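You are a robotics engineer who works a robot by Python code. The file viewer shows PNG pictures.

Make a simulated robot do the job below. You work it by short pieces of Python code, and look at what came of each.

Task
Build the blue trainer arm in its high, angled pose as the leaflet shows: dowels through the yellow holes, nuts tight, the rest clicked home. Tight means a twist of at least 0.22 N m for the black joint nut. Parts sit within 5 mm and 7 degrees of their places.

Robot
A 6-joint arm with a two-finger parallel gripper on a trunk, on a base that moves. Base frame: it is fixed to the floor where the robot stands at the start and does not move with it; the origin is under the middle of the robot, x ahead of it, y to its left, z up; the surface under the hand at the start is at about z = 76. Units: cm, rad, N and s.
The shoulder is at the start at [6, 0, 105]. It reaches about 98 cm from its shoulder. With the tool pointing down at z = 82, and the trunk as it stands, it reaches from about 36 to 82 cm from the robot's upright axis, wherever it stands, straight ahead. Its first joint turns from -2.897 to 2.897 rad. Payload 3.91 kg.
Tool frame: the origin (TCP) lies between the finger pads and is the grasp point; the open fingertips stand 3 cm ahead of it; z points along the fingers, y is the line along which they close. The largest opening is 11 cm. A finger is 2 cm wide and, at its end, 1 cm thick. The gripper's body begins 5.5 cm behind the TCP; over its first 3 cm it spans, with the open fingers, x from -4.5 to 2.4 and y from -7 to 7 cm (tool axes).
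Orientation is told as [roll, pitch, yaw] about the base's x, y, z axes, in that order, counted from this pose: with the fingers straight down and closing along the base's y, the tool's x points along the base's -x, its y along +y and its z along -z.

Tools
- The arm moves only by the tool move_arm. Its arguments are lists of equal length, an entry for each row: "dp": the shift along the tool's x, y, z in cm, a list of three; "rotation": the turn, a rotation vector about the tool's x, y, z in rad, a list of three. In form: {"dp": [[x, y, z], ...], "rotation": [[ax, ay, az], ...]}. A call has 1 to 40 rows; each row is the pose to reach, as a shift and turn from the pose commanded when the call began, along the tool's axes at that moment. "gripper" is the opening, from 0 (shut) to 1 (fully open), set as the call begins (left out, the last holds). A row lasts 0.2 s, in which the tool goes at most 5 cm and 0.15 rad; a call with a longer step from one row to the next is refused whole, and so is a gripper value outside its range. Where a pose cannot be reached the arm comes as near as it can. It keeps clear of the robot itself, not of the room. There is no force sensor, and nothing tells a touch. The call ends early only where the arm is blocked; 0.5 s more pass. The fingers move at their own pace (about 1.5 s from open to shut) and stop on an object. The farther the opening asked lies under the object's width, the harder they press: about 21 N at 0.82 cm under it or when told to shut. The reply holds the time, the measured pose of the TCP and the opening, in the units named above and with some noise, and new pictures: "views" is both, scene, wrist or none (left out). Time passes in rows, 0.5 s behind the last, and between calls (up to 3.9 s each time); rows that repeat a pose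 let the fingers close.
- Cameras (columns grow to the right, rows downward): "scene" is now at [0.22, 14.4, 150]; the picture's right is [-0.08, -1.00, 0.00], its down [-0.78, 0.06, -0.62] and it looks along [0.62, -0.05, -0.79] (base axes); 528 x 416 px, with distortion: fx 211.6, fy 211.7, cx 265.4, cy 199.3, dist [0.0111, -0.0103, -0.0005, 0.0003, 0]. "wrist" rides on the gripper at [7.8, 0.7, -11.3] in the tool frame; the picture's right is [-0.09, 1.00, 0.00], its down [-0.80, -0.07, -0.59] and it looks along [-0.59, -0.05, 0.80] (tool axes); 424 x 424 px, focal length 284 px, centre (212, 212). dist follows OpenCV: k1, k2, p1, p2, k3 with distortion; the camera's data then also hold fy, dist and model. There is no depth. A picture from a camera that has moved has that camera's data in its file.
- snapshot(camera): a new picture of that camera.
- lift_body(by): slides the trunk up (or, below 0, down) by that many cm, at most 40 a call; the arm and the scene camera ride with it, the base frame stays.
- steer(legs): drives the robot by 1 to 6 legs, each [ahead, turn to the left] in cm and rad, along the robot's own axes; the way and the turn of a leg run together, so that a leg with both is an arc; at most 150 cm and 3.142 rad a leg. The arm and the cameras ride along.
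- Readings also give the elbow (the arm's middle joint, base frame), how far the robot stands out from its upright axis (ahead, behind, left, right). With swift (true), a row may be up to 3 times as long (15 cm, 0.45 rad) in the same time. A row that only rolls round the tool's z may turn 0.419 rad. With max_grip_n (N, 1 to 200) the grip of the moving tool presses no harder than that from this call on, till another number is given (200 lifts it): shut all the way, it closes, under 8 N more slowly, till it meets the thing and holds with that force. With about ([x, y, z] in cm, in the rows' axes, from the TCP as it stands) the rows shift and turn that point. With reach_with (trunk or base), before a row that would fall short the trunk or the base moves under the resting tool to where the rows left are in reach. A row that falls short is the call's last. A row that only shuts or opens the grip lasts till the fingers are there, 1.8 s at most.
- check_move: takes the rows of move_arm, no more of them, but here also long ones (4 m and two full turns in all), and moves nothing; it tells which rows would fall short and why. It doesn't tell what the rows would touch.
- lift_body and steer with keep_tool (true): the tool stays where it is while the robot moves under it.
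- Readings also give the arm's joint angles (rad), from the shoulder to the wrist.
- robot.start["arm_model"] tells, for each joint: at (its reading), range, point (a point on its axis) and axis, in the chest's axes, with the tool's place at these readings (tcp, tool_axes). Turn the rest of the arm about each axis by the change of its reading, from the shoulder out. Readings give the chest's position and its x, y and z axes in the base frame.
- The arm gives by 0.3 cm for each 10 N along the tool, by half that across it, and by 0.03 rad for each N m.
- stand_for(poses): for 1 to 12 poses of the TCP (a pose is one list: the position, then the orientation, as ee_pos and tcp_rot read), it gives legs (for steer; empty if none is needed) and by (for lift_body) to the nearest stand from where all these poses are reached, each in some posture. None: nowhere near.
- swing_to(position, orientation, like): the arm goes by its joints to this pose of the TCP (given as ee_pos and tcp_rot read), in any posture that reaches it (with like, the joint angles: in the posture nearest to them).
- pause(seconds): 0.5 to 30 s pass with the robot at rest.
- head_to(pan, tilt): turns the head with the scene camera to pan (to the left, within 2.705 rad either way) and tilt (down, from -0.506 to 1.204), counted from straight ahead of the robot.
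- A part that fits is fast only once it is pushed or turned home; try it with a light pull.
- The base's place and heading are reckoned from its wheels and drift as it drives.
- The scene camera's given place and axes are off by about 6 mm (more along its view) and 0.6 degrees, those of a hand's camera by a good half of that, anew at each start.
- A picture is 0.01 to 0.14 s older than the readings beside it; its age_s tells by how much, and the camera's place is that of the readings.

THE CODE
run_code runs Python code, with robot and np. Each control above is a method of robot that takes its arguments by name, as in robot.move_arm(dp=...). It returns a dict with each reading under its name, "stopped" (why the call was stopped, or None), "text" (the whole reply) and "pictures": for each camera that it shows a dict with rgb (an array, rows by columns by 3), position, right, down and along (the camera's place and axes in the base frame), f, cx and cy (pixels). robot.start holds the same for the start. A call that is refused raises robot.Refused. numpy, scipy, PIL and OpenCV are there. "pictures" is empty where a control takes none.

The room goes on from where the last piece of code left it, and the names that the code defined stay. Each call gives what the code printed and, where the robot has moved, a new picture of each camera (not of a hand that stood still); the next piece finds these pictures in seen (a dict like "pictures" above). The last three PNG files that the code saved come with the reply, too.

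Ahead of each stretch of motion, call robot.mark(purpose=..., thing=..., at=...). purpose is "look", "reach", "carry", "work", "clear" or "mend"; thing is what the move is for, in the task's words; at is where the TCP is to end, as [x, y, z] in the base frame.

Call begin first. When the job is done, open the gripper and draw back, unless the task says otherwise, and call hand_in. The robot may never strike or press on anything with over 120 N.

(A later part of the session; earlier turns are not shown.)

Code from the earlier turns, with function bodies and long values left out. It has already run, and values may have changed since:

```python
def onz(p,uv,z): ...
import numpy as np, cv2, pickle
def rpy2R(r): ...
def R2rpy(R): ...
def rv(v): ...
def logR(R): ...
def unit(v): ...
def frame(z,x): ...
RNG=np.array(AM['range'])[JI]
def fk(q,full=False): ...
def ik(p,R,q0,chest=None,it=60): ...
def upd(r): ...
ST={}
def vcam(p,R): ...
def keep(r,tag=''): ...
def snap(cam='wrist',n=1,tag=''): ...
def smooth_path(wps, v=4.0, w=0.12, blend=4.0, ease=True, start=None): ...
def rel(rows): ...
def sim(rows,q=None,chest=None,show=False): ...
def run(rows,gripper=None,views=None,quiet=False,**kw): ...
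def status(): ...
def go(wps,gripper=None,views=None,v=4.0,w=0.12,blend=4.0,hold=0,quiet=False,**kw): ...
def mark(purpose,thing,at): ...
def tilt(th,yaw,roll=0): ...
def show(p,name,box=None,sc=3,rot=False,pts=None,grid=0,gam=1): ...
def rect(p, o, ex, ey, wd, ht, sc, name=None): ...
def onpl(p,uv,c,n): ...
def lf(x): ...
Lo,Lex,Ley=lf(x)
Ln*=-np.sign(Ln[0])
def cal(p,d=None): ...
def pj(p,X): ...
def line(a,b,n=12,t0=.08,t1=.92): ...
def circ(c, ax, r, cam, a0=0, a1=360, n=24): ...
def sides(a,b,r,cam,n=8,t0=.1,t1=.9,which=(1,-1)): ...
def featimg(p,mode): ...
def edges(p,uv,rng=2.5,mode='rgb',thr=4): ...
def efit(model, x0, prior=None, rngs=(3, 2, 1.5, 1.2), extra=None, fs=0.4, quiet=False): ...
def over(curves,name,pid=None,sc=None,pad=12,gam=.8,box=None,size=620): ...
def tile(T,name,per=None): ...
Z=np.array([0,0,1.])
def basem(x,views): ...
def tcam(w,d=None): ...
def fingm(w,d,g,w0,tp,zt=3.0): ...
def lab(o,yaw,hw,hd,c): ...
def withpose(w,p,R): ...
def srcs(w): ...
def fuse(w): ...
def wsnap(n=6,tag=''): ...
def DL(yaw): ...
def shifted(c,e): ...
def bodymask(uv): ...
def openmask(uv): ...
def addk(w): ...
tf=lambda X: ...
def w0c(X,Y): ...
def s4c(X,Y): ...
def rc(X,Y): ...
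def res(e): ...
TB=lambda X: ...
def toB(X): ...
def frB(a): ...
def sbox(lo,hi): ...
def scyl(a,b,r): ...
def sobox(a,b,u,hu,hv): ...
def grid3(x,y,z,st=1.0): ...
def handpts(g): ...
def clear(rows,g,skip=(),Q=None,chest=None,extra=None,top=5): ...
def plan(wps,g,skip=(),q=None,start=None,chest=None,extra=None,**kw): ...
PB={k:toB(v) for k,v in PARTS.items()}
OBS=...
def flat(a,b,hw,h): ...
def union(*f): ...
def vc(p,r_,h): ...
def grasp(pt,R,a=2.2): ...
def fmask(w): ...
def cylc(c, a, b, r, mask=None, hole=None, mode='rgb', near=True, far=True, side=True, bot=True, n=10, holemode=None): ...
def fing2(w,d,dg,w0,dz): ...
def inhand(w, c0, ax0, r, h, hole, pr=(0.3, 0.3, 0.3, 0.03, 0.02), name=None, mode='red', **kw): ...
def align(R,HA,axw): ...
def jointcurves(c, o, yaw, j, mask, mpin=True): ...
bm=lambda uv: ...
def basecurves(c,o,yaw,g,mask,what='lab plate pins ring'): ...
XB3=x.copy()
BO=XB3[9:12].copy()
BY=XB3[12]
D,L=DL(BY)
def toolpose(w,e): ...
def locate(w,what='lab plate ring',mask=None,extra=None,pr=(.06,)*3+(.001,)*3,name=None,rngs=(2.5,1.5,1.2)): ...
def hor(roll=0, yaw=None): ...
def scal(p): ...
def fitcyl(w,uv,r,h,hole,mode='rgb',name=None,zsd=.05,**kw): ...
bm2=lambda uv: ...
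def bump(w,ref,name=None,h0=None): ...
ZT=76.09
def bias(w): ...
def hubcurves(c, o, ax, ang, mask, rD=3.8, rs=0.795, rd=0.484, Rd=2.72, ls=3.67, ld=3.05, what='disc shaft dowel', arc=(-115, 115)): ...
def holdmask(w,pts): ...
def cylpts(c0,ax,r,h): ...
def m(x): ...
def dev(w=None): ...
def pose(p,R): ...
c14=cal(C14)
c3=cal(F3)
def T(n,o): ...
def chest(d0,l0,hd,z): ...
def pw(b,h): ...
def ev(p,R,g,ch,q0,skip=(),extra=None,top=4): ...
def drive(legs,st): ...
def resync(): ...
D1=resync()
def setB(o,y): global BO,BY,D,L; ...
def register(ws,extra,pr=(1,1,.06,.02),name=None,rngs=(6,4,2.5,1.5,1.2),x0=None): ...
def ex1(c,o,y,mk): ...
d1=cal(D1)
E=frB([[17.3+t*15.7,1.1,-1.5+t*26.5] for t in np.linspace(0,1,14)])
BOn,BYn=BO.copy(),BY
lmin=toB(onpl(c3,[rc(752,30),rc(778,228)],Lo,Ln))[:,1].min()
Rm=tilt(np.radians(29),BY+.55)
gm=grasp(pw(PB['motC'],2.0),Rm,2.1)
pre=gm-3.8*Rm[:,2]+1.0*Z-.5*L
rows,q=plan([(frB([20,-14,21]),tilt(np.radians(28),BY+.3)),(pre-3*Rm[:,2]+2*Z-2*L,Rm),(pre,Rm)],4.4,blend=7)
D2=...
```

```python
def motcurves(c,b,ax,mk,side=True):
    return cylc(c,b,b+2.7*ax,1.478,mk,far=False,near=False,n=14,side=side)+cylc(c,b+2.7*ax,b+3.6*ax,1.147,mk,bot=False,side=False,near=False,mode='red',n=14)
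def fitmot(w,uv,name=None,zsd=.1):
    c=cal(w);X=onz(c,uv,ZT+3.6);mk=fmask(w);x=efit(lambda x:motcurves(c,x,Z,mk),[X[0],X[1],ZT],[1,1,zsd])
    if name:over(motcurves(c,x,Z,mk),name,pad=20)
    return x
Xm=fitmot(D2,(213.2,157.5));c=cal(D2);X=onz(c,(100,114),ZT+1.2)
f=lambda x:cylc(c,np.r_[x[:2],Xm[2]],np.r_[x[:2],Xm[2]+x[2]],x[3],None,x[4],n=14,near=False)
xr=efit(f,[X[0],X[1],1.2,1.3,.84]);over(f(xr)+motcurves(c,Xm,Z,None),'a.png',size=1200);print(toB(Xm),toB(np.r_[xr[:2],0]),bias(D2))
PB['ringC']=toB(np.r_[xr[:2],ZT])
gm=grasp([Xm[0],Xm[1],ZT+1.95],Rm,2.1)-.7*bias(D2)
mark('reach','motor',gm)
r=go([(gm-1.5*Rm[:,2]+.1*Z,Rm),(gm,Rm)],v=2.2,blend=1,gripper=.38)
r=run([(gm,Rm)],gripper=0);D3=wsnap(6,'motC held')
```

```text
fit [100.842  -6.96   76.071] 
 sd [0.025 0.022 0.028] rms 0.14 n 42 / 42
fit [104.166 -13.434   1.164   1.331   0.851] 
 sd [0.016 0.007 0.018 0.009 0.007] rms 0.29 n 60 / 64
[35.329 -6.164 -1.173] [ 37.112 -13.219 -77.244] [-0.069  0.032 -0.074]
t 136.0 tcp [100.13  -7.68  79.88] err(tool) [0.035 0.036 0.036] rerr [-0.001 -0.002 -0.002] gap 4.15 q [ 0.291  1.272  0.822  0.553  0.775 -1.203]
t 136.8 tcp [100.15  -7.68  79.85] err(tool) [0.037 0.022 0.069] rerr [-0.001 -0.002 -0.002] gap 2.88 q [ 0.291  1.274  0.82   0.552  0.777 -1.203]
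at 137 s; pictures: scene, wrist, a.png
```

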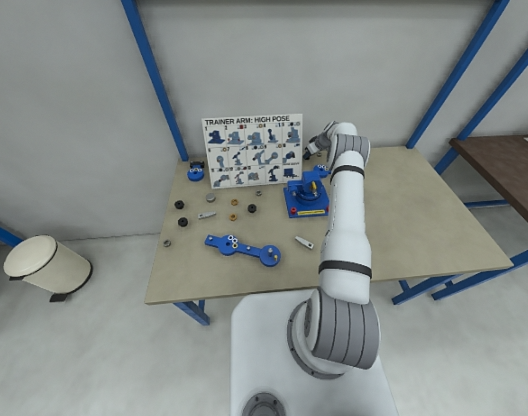

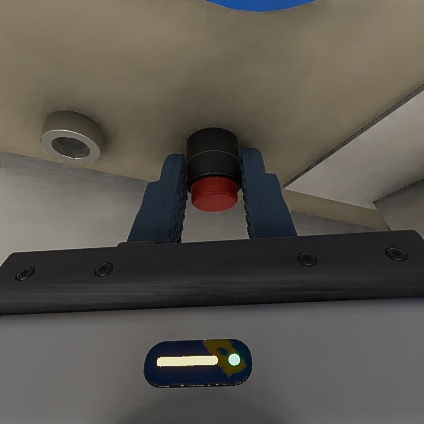

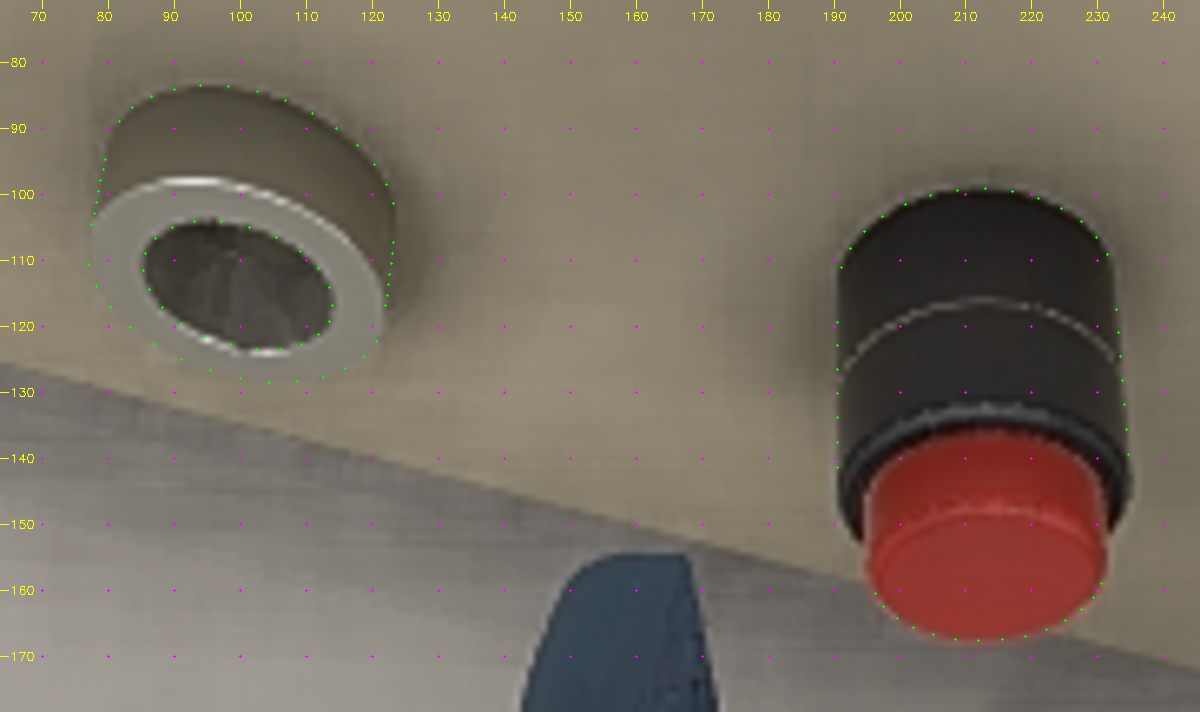

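```python
HCm=D3['Rt'].T@(Xm-D3['P']);HAm=D3['Rt'].T@Z;OBS.pop('motC');OBS['ringC']=vc(PB['ringC'],1.4,1.2)
Rs=align(tilt(np.radians(29),BY-.1),HAm,Z);PB['motC']=np.array([-12,-24.5,0]);ps=pw(PB['motC'],0)-Rs@HCm
ex=np.c_[cylpts(HCm,HAm,1.5,3.6),np.zeros(48)]
rows,q=plan([(gm+3*Z-1.0*L-1*D,Rm),(gm+8*Z-6*L-8*D,Rm),(frB([5,-22,12]),tilt(np.radians(29),BY+.1)),(ps+4*Z,Rs),(ps+.4*Z,Rs)],2.9,('table',),extra=ex,blend=4)
if clear(rows,2.9,('table',),extra=ex)[0][0]>1.5:
    mark('carry','motor',ps);r=run(rows);w=wsnap(2);print(bias(w))
    ps2=ps-bias(w)*[0,0,1]-.05*Z;r=run([(ps2,Rs)])
    mark('clear','motor',ps+6*Z);r=run([(ps2,Rs)],gripper=.39)
```

```text
n 17 err 0.0 q [ 1.    0.68  2.25  1.86  0.41 -2.73] step [0.07 0.09 0.14 0.15 0.07 0.19] marg 0.28 5 minJ6 0.38 
    [(2.1, 'wall', 'body', 0), (2.4, 'leaflet', 'body', 1), (3.2, 'ringC*', 'tip', 0), (3.7, 'wall*', 'tip', 0), (3.8, 'leafback', 'body', 0)]
t 140.7 tcp [ 57.76 -35.74  80.23] err(tool) [ 0.076 -0.024  0.016] rerr [-0.003  0.005  0.003] gap 2.88 q [ 0.998  0.681  2.248  1.833  0.408 -2.7  ]
[-0.044 -0.071  0.04 ]
t 141.7 tcp [ 57.87 -35.8   79.83] err(tool) [-0.057 -0.097 -0.014] rerr [-0.004  0.001  0.002] gap 2.88 q [ 0.998  0.695  2.246  1.859  0.412 -2.728]
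t 142.3 tcp [ 57.82 -35.59  79.72] err(tool) [0.016 0.117 0.071] rerr [-0.002  0.001  0.002] gap 4.31 q [ 0.997  0.696  2.248  1.874  0.414 -2.744]
at 142 s; pictures: scene, wrist
```

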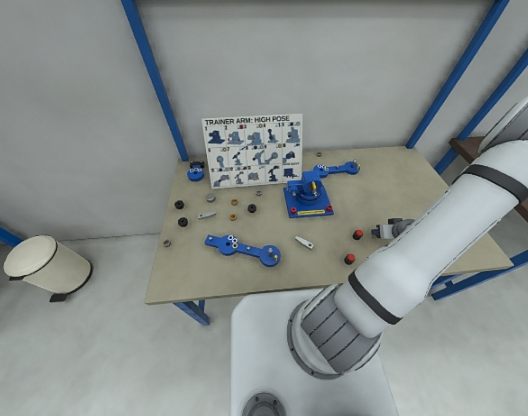

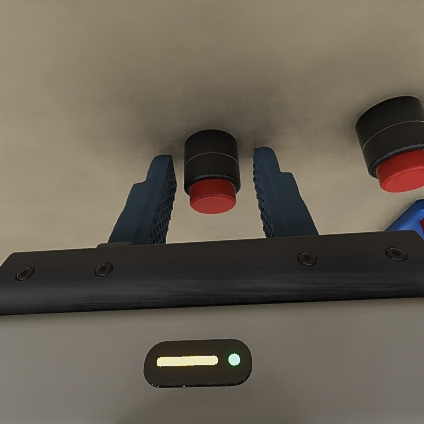

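```python
OBS['motC']=vc(PB['motC'],1.5,3.65)
Rr=tilt(np.radians(26),BY-.02);gr=pw(PB['ringC'],.76)-Rr@np.array([.3,0,2.6]);pre=gr-3*Rr[:,2]+.5*Z
rows,q=plan([(ST['p']-3*Rs[:,2]+3*Z,Rs),(frB([5,-20,14]),Rr),(pre-5*Rr[:,2]+2*Z,Rr),(pre,Rr)],4.2,('table',),blend=5)
plan([(gr,Rr)],4,('ringC','table'),q,start=rows[-1])
mark('reach','spacer',gr)
r=run(rows);D4=wsnap(6,'ringC pre')
def fitring(w,X0,r=1.331,h=1.164,hole=.851,name='a.png',zsd=.1,**kw):
    return fitcyl(w,pj(cal(w),[np.r_[X0[:2],ZT+h]])[0],r,h,hole,name=name,zsd=zsd,near=False,**kw)
X=fitring(D4,pw(PB['ringC'],0));print(toB(X),bias(D4))
```

```text
n 18 err 0.0 q [ 0.3   1.23  0.81  0.21  0.67 -0.43] step [0.08 0.09 0.17 0.18 0.07 0.24] marg 0.26 5 minJ6 0.34 
    [(0.5, 'motC*', 'tip', 0), (2.5, 'ringC*', 'tip', 17), (3.8, 'motB*', 'finger', 0), (3.8, 'wall*', 'tip', 17), (4.3, 'wall', 'body', 17)]
n 1 err 0.0 q [ 0.3   1.34  0.67  0.2   0.7  -0.41] step [0.01 0.11 0.14 0.01 0.03 0.02] marg 0.63 2 minJ6 0.67 
    [(2.5, 'wall*', 'tip', 0), (3.0, 'wall', 'body', 0), (4.7, 'upper', 'cam', 0), (5.7, 'leaflet', 'arm', 0), (6.2, 'leafback', 'body', 0)]
t 146.4 tcp [101.95 -13.92  82.45] err(tool) [ 0.103 -0.021  0.022] rerr [ 0.    -0.002  0.001] gap 4.31 q [ 0.304  1.227  0.831  0.213  0.656 -0.438]
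fit [104.132 -13.459  76.108] 
 sd [0.044 0.009 0.04 ] rms 0.46 n 62 / 64
[ 37.074 -13.237  -1.136] [-0.134 -0.059 -0.077]
at 146 s; pictures: scene, wrist, a.png
```

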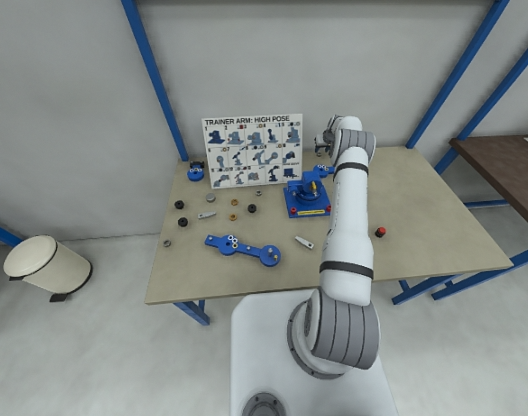

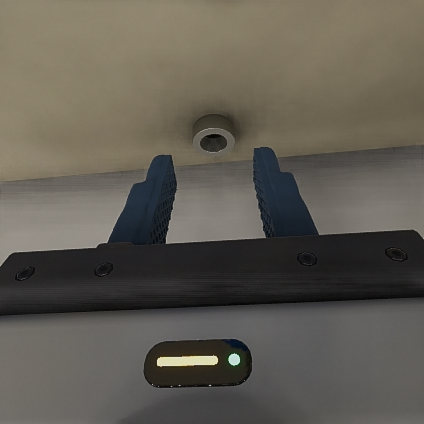

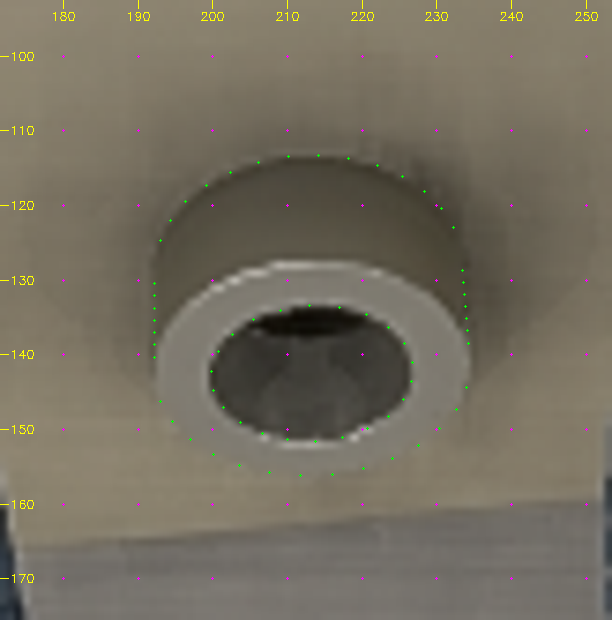

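```python
gr=np.array([X[0],X[1],ZT+.78])-Rr@np.array([.3,0,2.6])-.7*bias(D4)
mark('reach','spacer',gr)
r=go([(gr,Rr)],v=1.6,gripper=.35);r=run([(gr,Rr)],gripper=0);D5=wsnap(4,'ringC held')
if 2.3<ST['gap']<2.8:
    HCr=D5['Rt'].T@(np.r_[X[:2],ZT]-D5['P']);HAr=D5['Rt'].T@Z;print(HCr);OBS.pop('ringC')
    Rs=align(tilt(np.radians(26),BY-.25),HAr,Z);PB['ringC']=np.array([-2,-19,0]);ps=pw(PB['ringC'],0)-Rs@HCr
    rows,q=plan([(gr+5*Z-3*D,Rr),(gr+8*Z-12*D-2*L,Rr),(ps+5*Z+2*D,Rs),(ps+.4*Z,Rs)],2.6,('table',),blend=4)
    mark('carry','spacer',ps);r=run(rows);w=wsnap(2);print(bias(w))
    ps2=ps-bias(w)*[0,0,1]-.0*Z;r=run([(ps2,Rs)])
    mark('clear','spacer',ps+6*Z);r=run([(ps2,Rs)],gripper=.4)
    OBS['ringC']=vc(PB['ringC'],1.4,1.2)
```

```text
t 147.7 tcp [103.28 -13.5   79.5 ] err(tool) [ 0.018  0.114 -0.128] rerr [ 0.    -0.002  0.001] gap 3.82 q [ 0.298  1.339  0.679  0.199  0.695 -0.415]
t 148.5 tcp [103.31 -13.5   79.46] err(tool) [ 0.009  0.108 -0.08 ] rerr [ 0.    -0.002  0.001] gap 2.58 q [ 0.298  1.34   0.675  0.197  0.696 -0.415]
[ 0.743 -0.063  3.353]
n 14 err 0.0 q [ 0.67  0.7   2.18  2.28  0.24 -2.68] step [0.05 0.11 0.18 0.39 0.07 0.42] marg 0.32 5 minJ6 0.17 
    [(3.2, 'wall*', 'tip', 0), (3.7, 'wall', 'body', 0), (4.2, 'motC', 'body', 13), (4.3, 'upper*', 'tip', 3), (4.8, 'motB', 'cam', 13)]
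t 151.8 tcp [ 66.44 -27.83  79.73] err(tool) [ 0.138 -0.057  0.042] rerr [-0.002 -0.002  0.   ] gap 2.58 q [ 0.674  0.705  2.18   2.265  0.248 -2.679]
[-0.091 -0.08  -0.07 ]
t 152.3 tcp [ 66.51 -27.76  79.51] err(tool) [ 0.028  0.014 -0.027] rerr [-0.004 -0.002  0.   ] gap 2.58 q [ 0.674  0.712  2.178  2.283  0.253 -2.697]
t 153.1 tcp [ 66.52 -27.76  79.49] err(tool) [ 0.028  0.014 -0.005] rerr [-0.004 -0.002  0.   ] gap 4.38 q [ 0.674  0.712  2.178  2.283  0.253 -2.697]
at 153 s; pictures: scene, wrist
```

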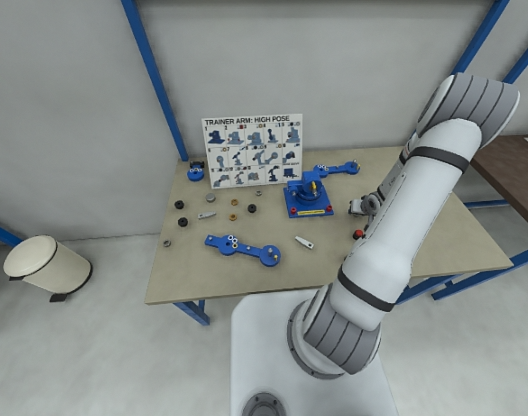

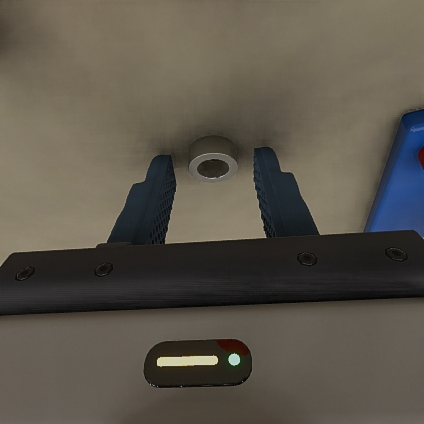

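```python
def ang(a):a=np.radians(a);return np.array([0,-np.cos(a),np.sin(a)])
J1c=np.array([0,0,10.31]);J2c=J1c+16.2*ang(100);J3c=J2c+16.2*ang(40)
INS=[('link',J1c+6.3*ang(100),(-7,1.2),190),('ring1',J1c,(-8,-.9),0),('nut1',J1c,(-7,-2.2),0),('wash2',J2c,(-10,-.9),0),('fore',J2c+6.3*ang(40),(-10,-1.6),130),('nut2',J2c,(-11,-5),0),('wash3',J3c,(-13,-3.6),0),('head',J3c,(-13,-4.4),0),('nut3',J3c,(-14,-7.8),0),
 ('weight',J2c-7.3*ang(40),(-10,-3.6),0),('mot0',np.array([0,7.42,7.81]),(-6,1),0),('mot1',J1c+8.1*ang(100),(-8,-1.8),0),('mot2',J2c+8.1*ang(40),(-11,-4.6),0),('jaw',J3c+9*ang(0),(-13,-6.4),90)]
PICK=['ringA','ringB','ringC','nutA','nutB','nutC','washB','washC','motA','motB','motC','weight','jawA','jawB','fore_hole','head_hole']
def score(d0,l0,hd,cz,verbose=False):
    ch=chest(d0,l0,hd,cz);out=[]
    for n,c,(a,b),roll in INS:
        mg=9;qs=[]
        for d in(a,b):
            q,e=ik(frB(c+[d,0,0]),hor(roll),[.5,.3,2,2.2,1.1,.5-np.radians(roll)],ch,it=100);m_=np.minimum(q-RNG[:,0],RNG[:,1]-q);qs.append(q)
            if m_.min()<mg:mg=m_.min() if e<1e-3 else -1;j=m_.argmin()
        out.append((round(mg,2),n,int(j)))
        if verbose:print(n,qs[0].round(2),qs[1].round(2))
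    for n in PICK:
        p=pw(PB[n],3.2);az=np.arctan2(*(p-ch[0]-6*ch[1][:,0])[1::-1]);q,e=ik(p,tilt(0,az),[BY-az,.5,1.5,0,1,0],ch,it=100)
        out.append((round(min(q[2]-.035,2.566-q[2]) if e<1e-3 else -e,2),n,2))
    return [(float(a),b,c) for a,b,c in sorted(out)[:5]]
for d0,l0 in((-62,23),(-58,26),(-56,32),(-54,36),(-60,18)):
    for cz in(75,82):print(d0,l0,cz,score(d0,l0,0,cz))
```

```text
-62 23 75 [(-0.46, 'head_hole', 2), (0.16, 'mot0', 2), (0.25, 'ring1', 2), (0.25, 'weight', 2), (0.27, 'link', 5)]
-62 23 82 [(-0.41, 'head_hole', 2), (0.11, 'link', 5), (0.12, 'mot0', 2), (0.13, 'weight', 2), (0.2, 'ring1', 2)]
-58 26 75 [(-0.31, 'head_hole', 2), (0.11, 'mot0', 2), (0.21, 'weight', 2), (0.23, 'ring1', 2), (0.25, 'nut1', 2)]
-58 26 82 [(-0.25, 'head_hole', 2), (0.07, 'mot0', 2), (0.09, 'weight', 2), (0.16, 'link', 5), (0.18, 'ring1', 2)]
-56 32 75 [(-0.2, 'head_hole', 2), (0.18, 'mot0', 2), (0.28, 'weight', 2), (0.33, 'ring1', 2), (0.35, 'nut1', 2)]
-56 32 82 [(-0.14, 'head_hole', 2), (0.14, 'mot0', 2), (0.16, 'weight', 2), (0.25, 'link', 5), (0.28, 'ring1', 2)]
-54 36 75 [(-0.11, 'head_hole', 2), (0.23, 'mot0', 2), (0.33, 'weight', 2), (0.4, 'ring1', 2), (0.41, 'nut1', 2)]
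-54 36 82 [(-0.05, 'head_hole', 2), (0.19, 'mot0', 2), (0.22, 'weight', 2), (0.31, 'link', 5), (0.32, 'fore_hole', 2)]
-60 18 75 [(-0.46, 'head_hole', 2), (0.05, 'mot0', 2), (0.12, 'ring1', 2), (0.15, 'nut1', 2), (0.16, 'weight', 2)]
-60 18 82 [(-0.4, 'head_hole', 2), (0.01, 'mot0', 2), (0.02, 'link', 5), (0.03, 'weight', 2), (0.07, 'ring1', 2)]
at 153 s; pictures: none, as the robot has not moved
```

```python
uu=unit(frB(PB['up_shaft']*[1,1,0])-frB(PB['up_hole']*[1,1,0]));Rl=frame(-Z,-uu);gl=pw(PB['up_hole'],3.15)+6*uu
Rmid=tilt(np.radians(25),BY+.1)
rows,q=plan([(ST['p']+3*Z-1*Rs[:,2],Rs),(frB([9,-19,11]),tilt(np.radians(18),BY-.2)),(gl+7*Z,Rl)],5.5,('table',),blend=5,w=.14)
print(pj(cal(vcam(*rows[-1])),[pw(PB['up_hole'],2),pw(PB['up_shaft'],2),pw(PB['up_shaft'],6.7)]))
```

```text
n 16 err 0.0 q [ 0.35  1.13  0.86 -0.    1.15  1.13] step [0.05 0.06 0.12 0.8  0.1  0.84] marg 0.3 5 minJ6 0.17 
    [(1.5, 'ringC*', 'tip', 0), (4.0, 'upper*', 'tip', 14), (5.3, 'motC', 'body', 0), (5.6, 'motC*', 'finger', 0), (5.6, 'plate*', 'finger', 0)]
[[204.733  31.541]
 [222.984 238.528]
 [224.256 278.721]]
at 153 s; pictures: none, as the robot has not moved
```

```python
def jpath(pre,goal,qg=None,post=(),v=4.2,w=.135,js=.2,bump=0.,start=None,q0=None,chest=None,ease=True):
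    # straight bits (pre, post) joined by a stretch on which the wrist joints turn evenly and the TCP runs straight (with a bow of 'bump' cm)
    st=start or (ST['p'],ST['R']);q=ST['q'].copy() if q0 is None else np.array(q0);cp,cR=chest or (ST['cp'],ST['cR']);W=[]
    for p,R in pre:
        for a in smooth_path([(p,R)],start=W[-1] if W else st,ease=False):q,_=ik(*a,q,chest)
        W.append((np.array(p,float),R))
    a=W[-1] if W else st;qa=q.copy();qb,e=ik(*goal,qg if qg is not None else q,chest,it=200);assert e<1e-3,e
    n=14
    for k in range(1,n):
        f=k/n;p=a[0]+f*(goal[0]-a[0])+np.array(bump*Z if np.isscalar(bump) else bump)*4*f*(1-f);qq=qa+f*(qb-qa)
        for it in range(30):
            x,Rx,ax,pt=fk(qq,True);er=cR.T@(p-cp)-x
            if np.linalg.norm(er)<1e-3:break
            J=np.cross(ax,x-pt).T[:,:3];qq[:3]+=np.clip(np.linalg.lstsq(J,er,rcond=None)[0],-.2,.2)
        W.append((p,cR@fk(qq)[1]))
    W.append(goal);W+=list(post)
    # dense path, rounded, then timed by TCP, turn and joint speed
    dense=[st]+smooth_path(W,v=.25,w=.008,blend=3.,ease=False,start=st);Pp=np.array([d[0] for d in dense])
    from scipy.ndimage import gaussian_filter1d
    N=len(dense);sm=gaussian_filter1d(Pp,5,axis=0,mode='nearest');wt=np.clip(np.minimum(np.arange(N),np.arange(N)[::-1])/12-.3,0,1)[:,None];Pp=wt*sm+(1-wt)*Pp
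    q=ST['q'].copy() if q0 is None else np.array(q0);cost=[0]
    for i in range(1,N):
        q2,_=ik(Pp[i],dense[i][1],q,chest,it=8);cost.append(max(np.linalg.norm(Pp[i]-Pp[i-1])/v,np.linalg.norm(logR(dense[i-1][1].T@dense[i][1]))/w,np.abs(q2-q).max()/js if i>1 else 0,1e-6));q=q2
    S=np.cumsum(cost);T=S[-1]
    for n in range(int(np.ceil(T)),999):
        sp=np.array([min(1,(k+1)/2.5,(n-k)/3.) for k in range(n)])
        if sp.sum()>=T:break
    rows=[]
    for t in np.cumsum(sp)/sp.sum()*T:
        i=min(np.searchsorted(S,t-1e-9),N-1);f=(t-S[i-1])/(S[i]-S[i-1]);rows.append((Pp[i-1]+f*(Pp[i]-Pp[i-1]),dense[i-1][1]@rv(f*logR(dense[i-1][1].T@dense[i][1]))))
    rows[-1]=(np.array(W[-1][0],float),W[-1][1]);return rows
def chk(rows,g,skip=(),q=None,chest=None,extra=None,top=5):
    s=sim(rows,q,chest);c=clear(rows,g,skip,q,chest,extra,top)
    print('n',s['n'],'err',s['err'],'q',s['qend'].round(2),'step',s['maxstep'].round(2),'marg',s['margin'].min().round(2),int(s['margin'].argmin()),'minJ6',s['minJ6'],'\n   ',c)
    return s['err']<1e-3 and s['margin'].min()>.03 and s['minJ6']>.15 and s['maxstep'].max()<.3,c[0][0]
rows=jpath([(ST['p']+2.5*Z-1*Rs[:,2],Rs)],(gl+8*Z,Rl),[.35,1.1,.9,0,1.1,1.1],post=[(gl+6*Z,Rl)],bump=3)
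ok,cl=chk(rows,5.5,('table',))
if ok and cl>.8:
    mark('reach','upper arm link',gl);r=run(rows,gripper=.52);D6=wsnap(8,'link pre');show(D6,'a.png',(110,0,330,245),5,grid=10,gam=.8)
```

```text
n 22 err 0.0 q [ 0.35  1.15  0.86 -0.    1.13  1.13] step [0.04 0.05 0.1  0.14 0.05 0.19] marg 0.3 5 minJ6 0.22 
    [(1.4, 'ringC*', 'tip', 0), (3.1, 'upper*', 'tip', 21), (5.1, 'motC', 'body', 0), (5.5, 'motC*', 'finger', 0), (5.5, 'plate*', 'finger', 0)]
t 157.9 tcp [ 92.33 -19.54  85.33] err(tool) [-0.026 -0.008 -0.09 ] rerr [ 0.004  0.004 -0.001] gap 5.78 q [0.358 1.148 0.855 0.002 1.143 1.121]
at 158 s; pictures: scene, wrist, a.png
```

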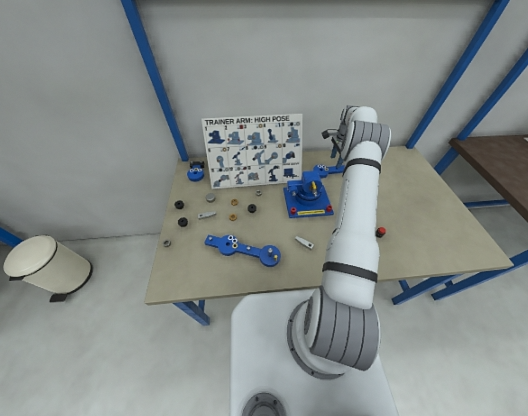

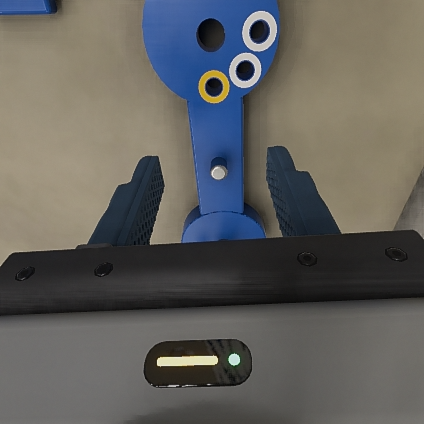

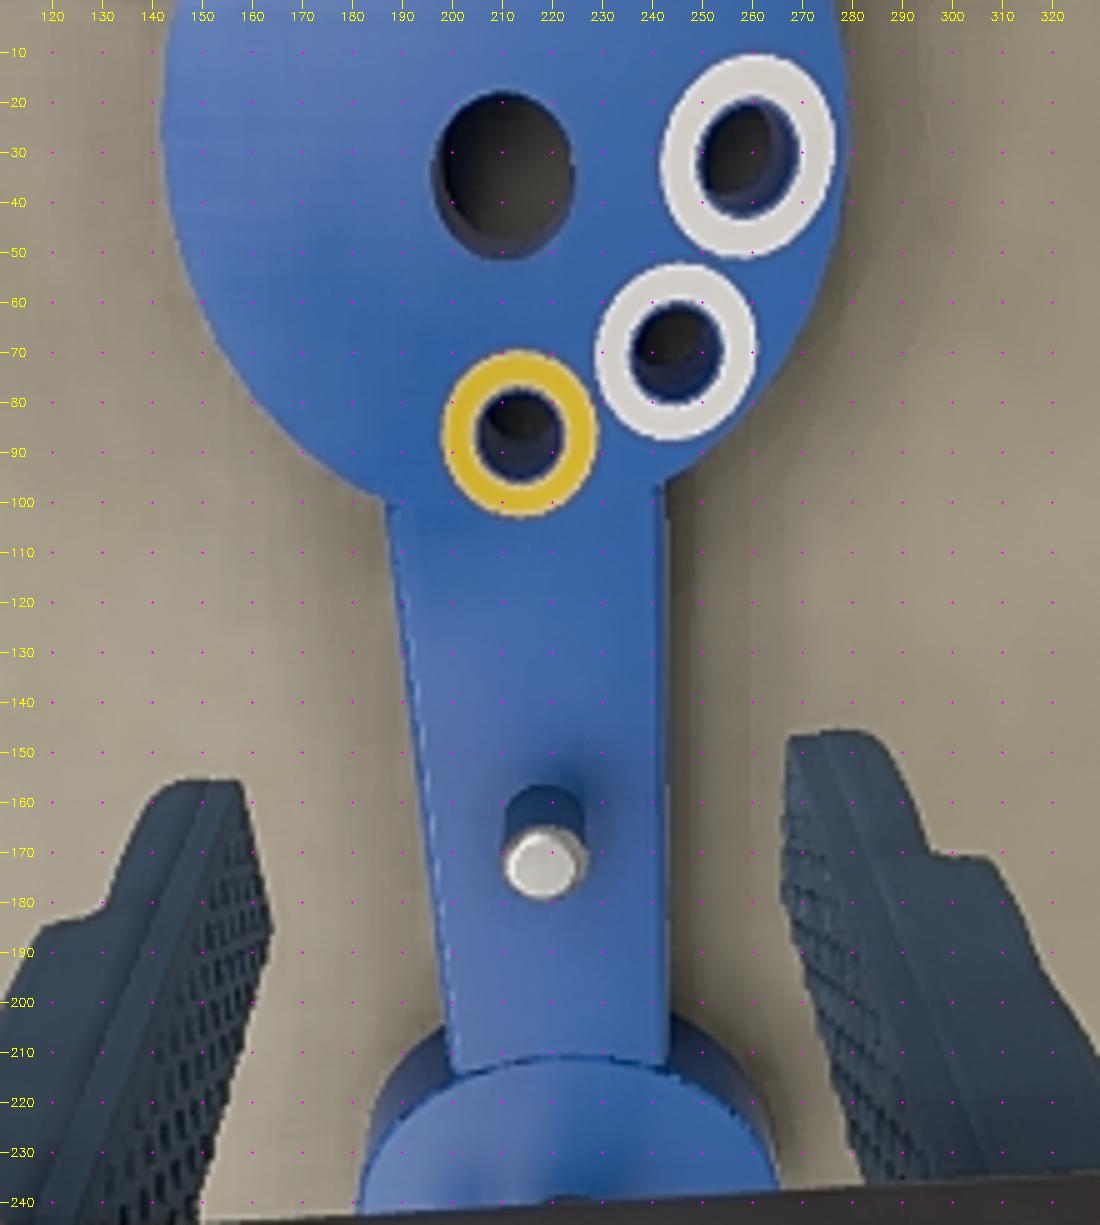

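```python
def linkcurves(c,o,Rk,g,mk,what='hole rings disc bar pin',pinu=None):
    # Rk columns: u (along the link), v, n (outer face normal); g: r_hole,Rd,a0,a1,a2,r_ring,r_in,rD,hw,pin_u
    u,v,n=Rk.T;rh,Rd,a0,a1,a2,ro,ri,rD,hw,pu=g;out=[];e=lambda a:np.cos(a)*u+np.sin(a)*v
    def cc(ce,r,t0=0,t1=360,k=20):
        t=np.radians(np.linspace(t0,t1,k,endpoint=t1-t0<360))[:,None];return ce+r*(np.cos(t)*u+np.sin(t)*v)
    if 'hole' in what:out.append((c,cc(o,rh),'rgb',mk))
    if 'rings' in what:
        for a in(a0,a1,a2):out+=[(c,cc(o+Rd*e(a)+.02*n,ro),'rgb',mk),(c,cc(o+Rd*e(a)+.02*n,ri,k=14),'rgb',mk)]
    if 'disc' in what:out+=[(c,cc(o-.08*n,rD,40,110,10),'blue',mk),(c,cc(o-.08*n,rD,-110,-40,10),'blue',mk)]
    if 'bar' in what:out+=[(c,line(o+4*u+s*hw*v-.25*n,o+11.5*u+s*hw*v-.25*n,14),'blue',mk) for s in(1,-1)]
    if 'pin' in what:out.append((c,circ(o+pu*u+1.05*n,n,.59,c,90,270,10),'blue',mk))
    return out
def fitlink(w,uvh,uvy,g0,name='a.png',free=True,what='hole rings disc bar pin',t=2.0):
    c=cal(w);h=onz(c,uvh,ZT+t);y=onz(c,uvy,ZT+t);a=np.arctan2(*(y-h)[1::-1])-g0[2];mk=fmask(w)
    f=lambda x:linkcurves(c,x[:3],rv([0,0,x[3]]),x[4:],mk,what)
    x=efit(f,np.r_[h,a,g0],[1,1,.1,.1]+([.1,.02,.1,.1,.1,.2,.1,.1,.2,.4] if free else [1e-4]*10),rngs=(4,3,2,1.5,1.2))
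    if name:over(f(x),name,size=1100)
    return x
LG0=np.array([.84,2.72,0,np.radians(40),np.radians(85),.95,.55,3.8,1.75,8.1])
XL=fitlink(D6,(210,34),(213.5,86.3),LG0);print(np.degrees(XL[6:9]),toB(XL[:3]),bias(D6))
```

```text
fit [ 90.824 -13.864  78.054  -1.287   0.801   2.703   0.001   0.788   1.573   0.955   0.553   3.817   1.784   8.082] 
 sd [0.005 0.009 0.093 0.001 0.006 0.014 0.003 0.003 0.003 0.006 0.005 0.02  0.01  0.05 ] rms 0.11 n 179 / 180
[ 0.084 45.177 90.109] [ 24.015 -10.639   0.81 ] [-0.021 -0.051  0.085]
at 158 s; pictures: a.png
```

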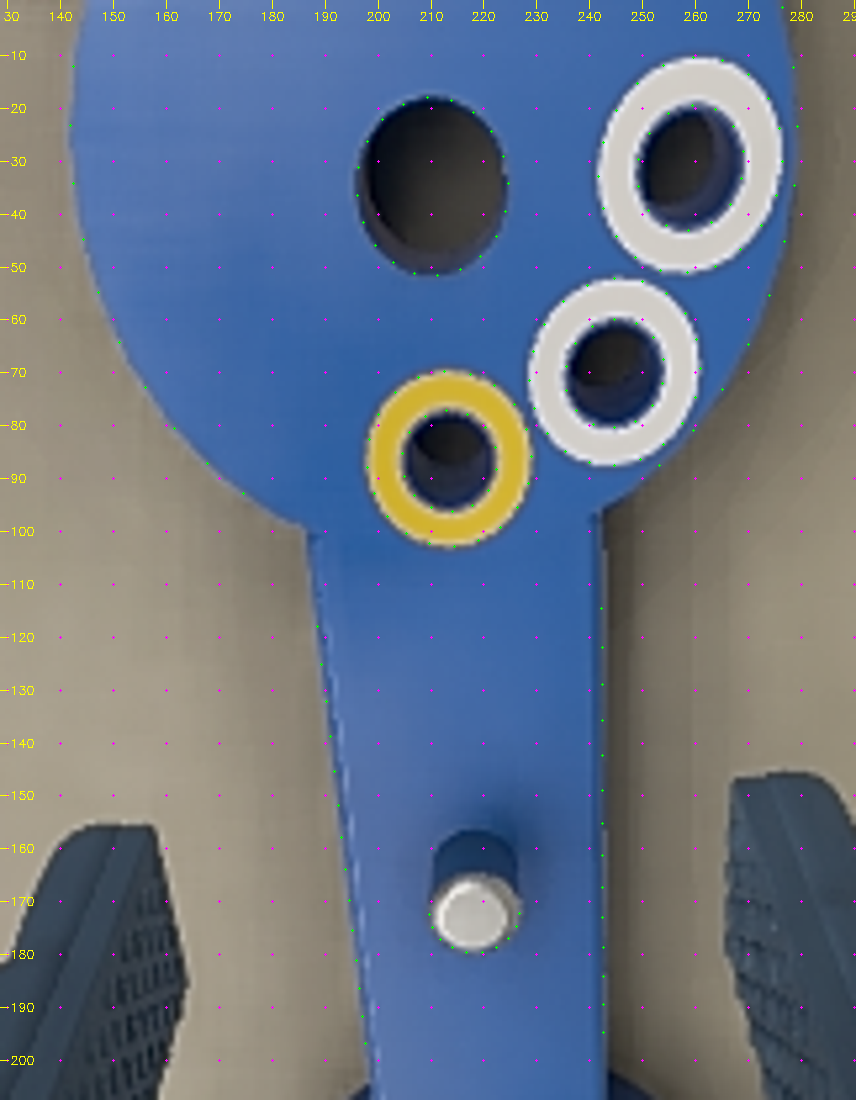

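```python
LG=XL[4:].copy();uu=np.array([np.cos(XL[3]),np.sin(XL[3]),0]);Rl=frame(-Z,-uu);gl=np.r_[XL[:2],ZT+3.13]+6.1*uu
rb=logR(D6['Rt']@D6['cR'].T);print(rb);Rl2=rv(-.6*rb)@Rl;gl2=gl-.7*bias(D6)
mark('reach','upper arm link',gl)
r=go([(gl2,Rl2)],v=2.2,gripper=.45);r=run([(gl2,Rl2)],gripper=0);D7=wsnap(6,'link held')
def linkinhand(w,o0,R0_,g,name=None,what='hole rings disc bar',pr=(.3,.3,.1,.03,.03,.03),mask=None):
    c=tcam(w);mk=mask or fmask(w);f=lambda x:linkcurves(c,x[:3],rv(x[3:6])@R0_,g,mk,what)
    x=efit(f,np.r_[o0,0,0,0],pr,rngs=(4,3,2,1.5,1.2))
    if name:over(f(x),name,size=900)
    return x[:3],rv(x[3:6])@R0_
RK0=np.array([[-1.,0,0],[0,1,0],[0,0,-1]])
o0=D7['Rt'].T@(XL[:3]-D7['P']);print(o0);LO,LR=linkinhand(D7,o0,RK0,LG,'a.png')
```

```text
[0.002 0.005 0.001]
t 159.4 tcp [ 92.47 -19.54  79.11] err(tool) [ 0.16  -0.031  0.05 ] rerr [ 0.006 -0.003 -0.003] gap 4.95 q [ 0.358  1.243  0.834 -0.005  1.063  1.145]
t 160.9 tcp [ 92.36 -19.67  79.19] err(tool) [ 0.065 -0.172 -0.03 ] rerr [ 0.007 -0.001 -0.003] gap 3.56 q [ 0.358  1.239  0.84  -0.003  1.061  1.143]
[6.066 0.121 1.107]
fit [ 6.067 -0.014  0.992 -0.001  0.005 -0.001] 
 sd [0.003 0.003 0.012 0.004 0.004 0.001] rms 0.22 n 148 / 170
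at 161 s; pictures: scene, wrist, a.png
```

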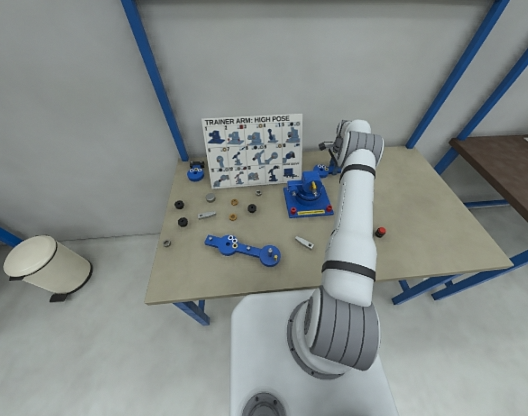

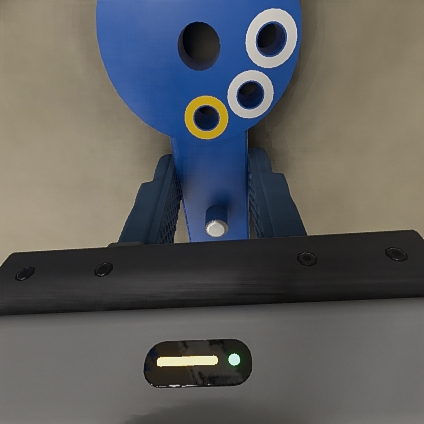

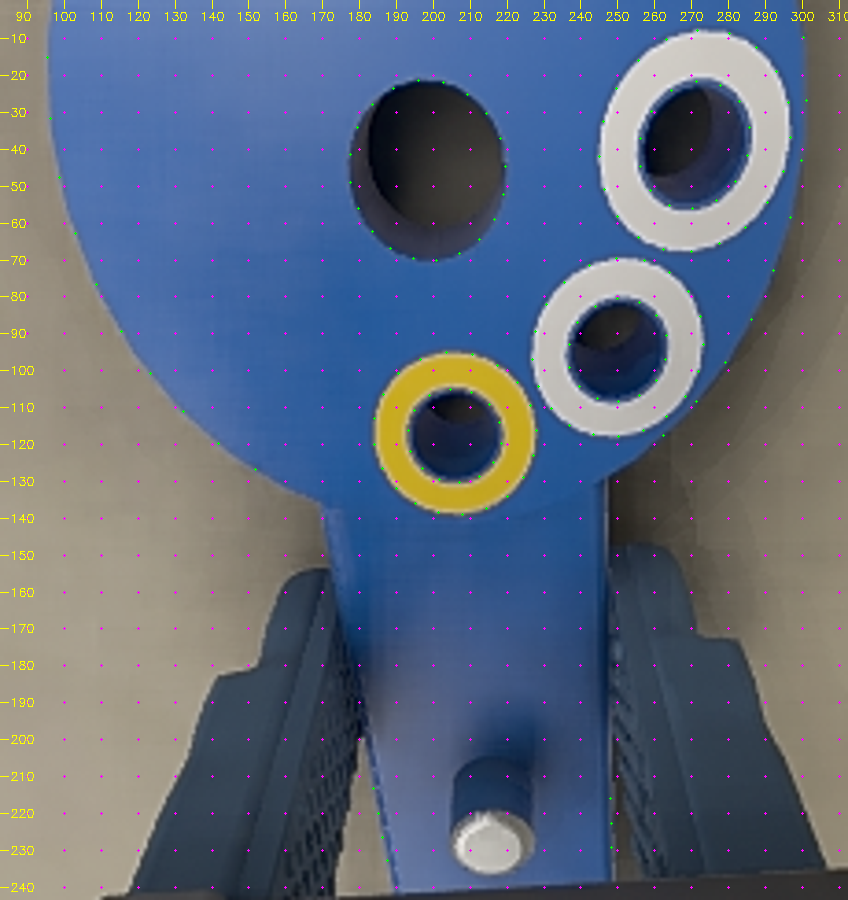

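```python
def linkpts(o,Rk,Ln=16.2,tail=0):
    u,v,n=Rk.T;P=[]
    for ce in(o,o+Ln*u):
        for a in np.linspace(0,2*np.pi,20,endpoint=False):P+=[[*(ce+3.8*(np.cos(a)*u+np.sin(a)*v)-h*n),0] for h in(0,2)]
    for t in np.arange(-tail,Ln,1.5):P+=[[*(o+t*u+s*1.8*v-h*n),0] for s in(1,-1) for h in(0,2)]
    return np.array(P+[[*(o+Ln*u+h*n),.8] for h in(1,2,3,4)])
OBS.pop('upper');ex=linkpts(LO,LR)
tp=(frB([-4,-10,24]),frame(-Z,L-.35*D))
rows=smooth_path([(gl2+6*Z,Rl2),(frB([12,-16,22]),Rl2),tp],blend=6)
ok,cl=chk(rows,3.56,('table',),extra=ex)
st0=(*toB(ST['cp'])[:2],np.arctan2(ST['cR'][1,0],ST['cR'][0,0])-BY);legs=[[0,1.75],[25,0],[0,-1.72]];print(st0);drive(legs,st0)
if ok and cl>2:
    mark('carry','upper arm link',frB([1,1,16]));r=run(rows)
    r=robot.lift_body(by=-28,keep_tool=True);upd(r);status()
    r=robot.steer(legs=legs);upd(r);print(r['text']);E1=resync()
```

```text
n 13 err 0.0 q [0.45 0.26 2.01 0.   0.87 0.77] step [0.01 0.11 0.14 0.   0.04 0.07] marg 0.56 2 minJ6 0.87 
    [(3.9, 'tower*', 'part', 5), (5.6, 'plate*', 'part', 0), (6.2, 'leaflet', 'cam', 0), (6.4, 'disc*', 'part', 7), (7.0, 'leaflet*', 'part', 2)]
(np.float64(-50.00598544295745), np.float64(9.943462353254638), np.float64(-0.01355460215088708))
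   -50.0 9.9 1.736 corner -30.2
   -54.1 34.6 1.736 corner -30.2
   -54.1 34.6 0.016 corner -30.2
t 163.9 tcp [ 63.37 -19.61 101.31] err(tool) [-0.053 -0.048 -0.066] rerr [-0.001  0.    -0.005] gap 0.01 q [0.452 0.257 2.011 0.    0.874 0.764]
t 168.5 tcp [ 63.38 -19.71 101.41] err(tool) [-0.143 -0.092 -0.166] rerr [-0.002  0.    -0.004] gap 0.01 q [0.45  0.103 1.421 0.    1.618 0.764]
t: 178.2
ee_pos: [21.25, 59.77, 101.35]
tcp_rot: [0.001, 0.003, 0.417]
finger_gap: 0.01
joint angles: [0.456, 0.105, 0.0, 1.422, 0.0, 1.614, 0.768]
elbow: [7.25, 25.91, 116.61]
trunk travel left (down, up): [-19.6, 41.4]
robot x, y, heading: [5.07, 11.9, 1.643]
stands out: [52.2, 26.0, 26.3, 26.3]
chest position: [4.93, 12.19, 76.97]
chest axes: [[-0.0713, 0.9975, 0.0001], [-0.9975, -0.0713, 0.0001], [0.0001, -0.0001, 1.0]]
head pan, tilt: [-0.077, 0.904]
stopped in leg 3: the robot was blocked; the commanded pose is now the measured one
at 178 s; pictures: scene, wrist
```

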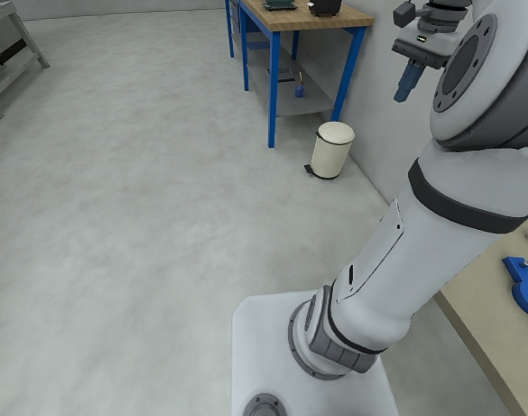

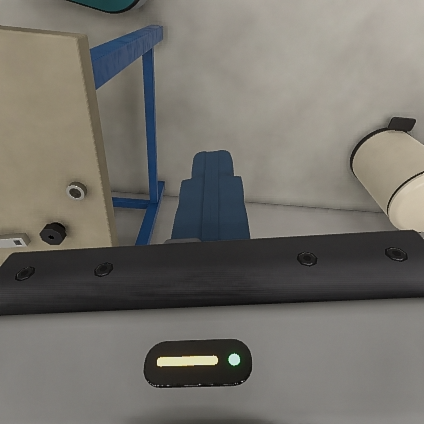

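```python
mark('mend','upper arm link',ST['mp'])
print(toB(ST['cp']),np.arctan2(ST['cR'][1,0],ST['cR'][0,0])-BY)
show(E1,'a.png',(0,0,250,250),4,grid=20,gam=.8)
r=robot.head_to(pan=-1.75,tilt=.75);upd(r);S7=snap('scene',6);show(S7,'b.png',None,2.6,grid=40);
```

```text
[-53.822  34.059  -0.274] 1.415396555817149
at 180 s; pictures: scene, wrist, a.png, b.png
```

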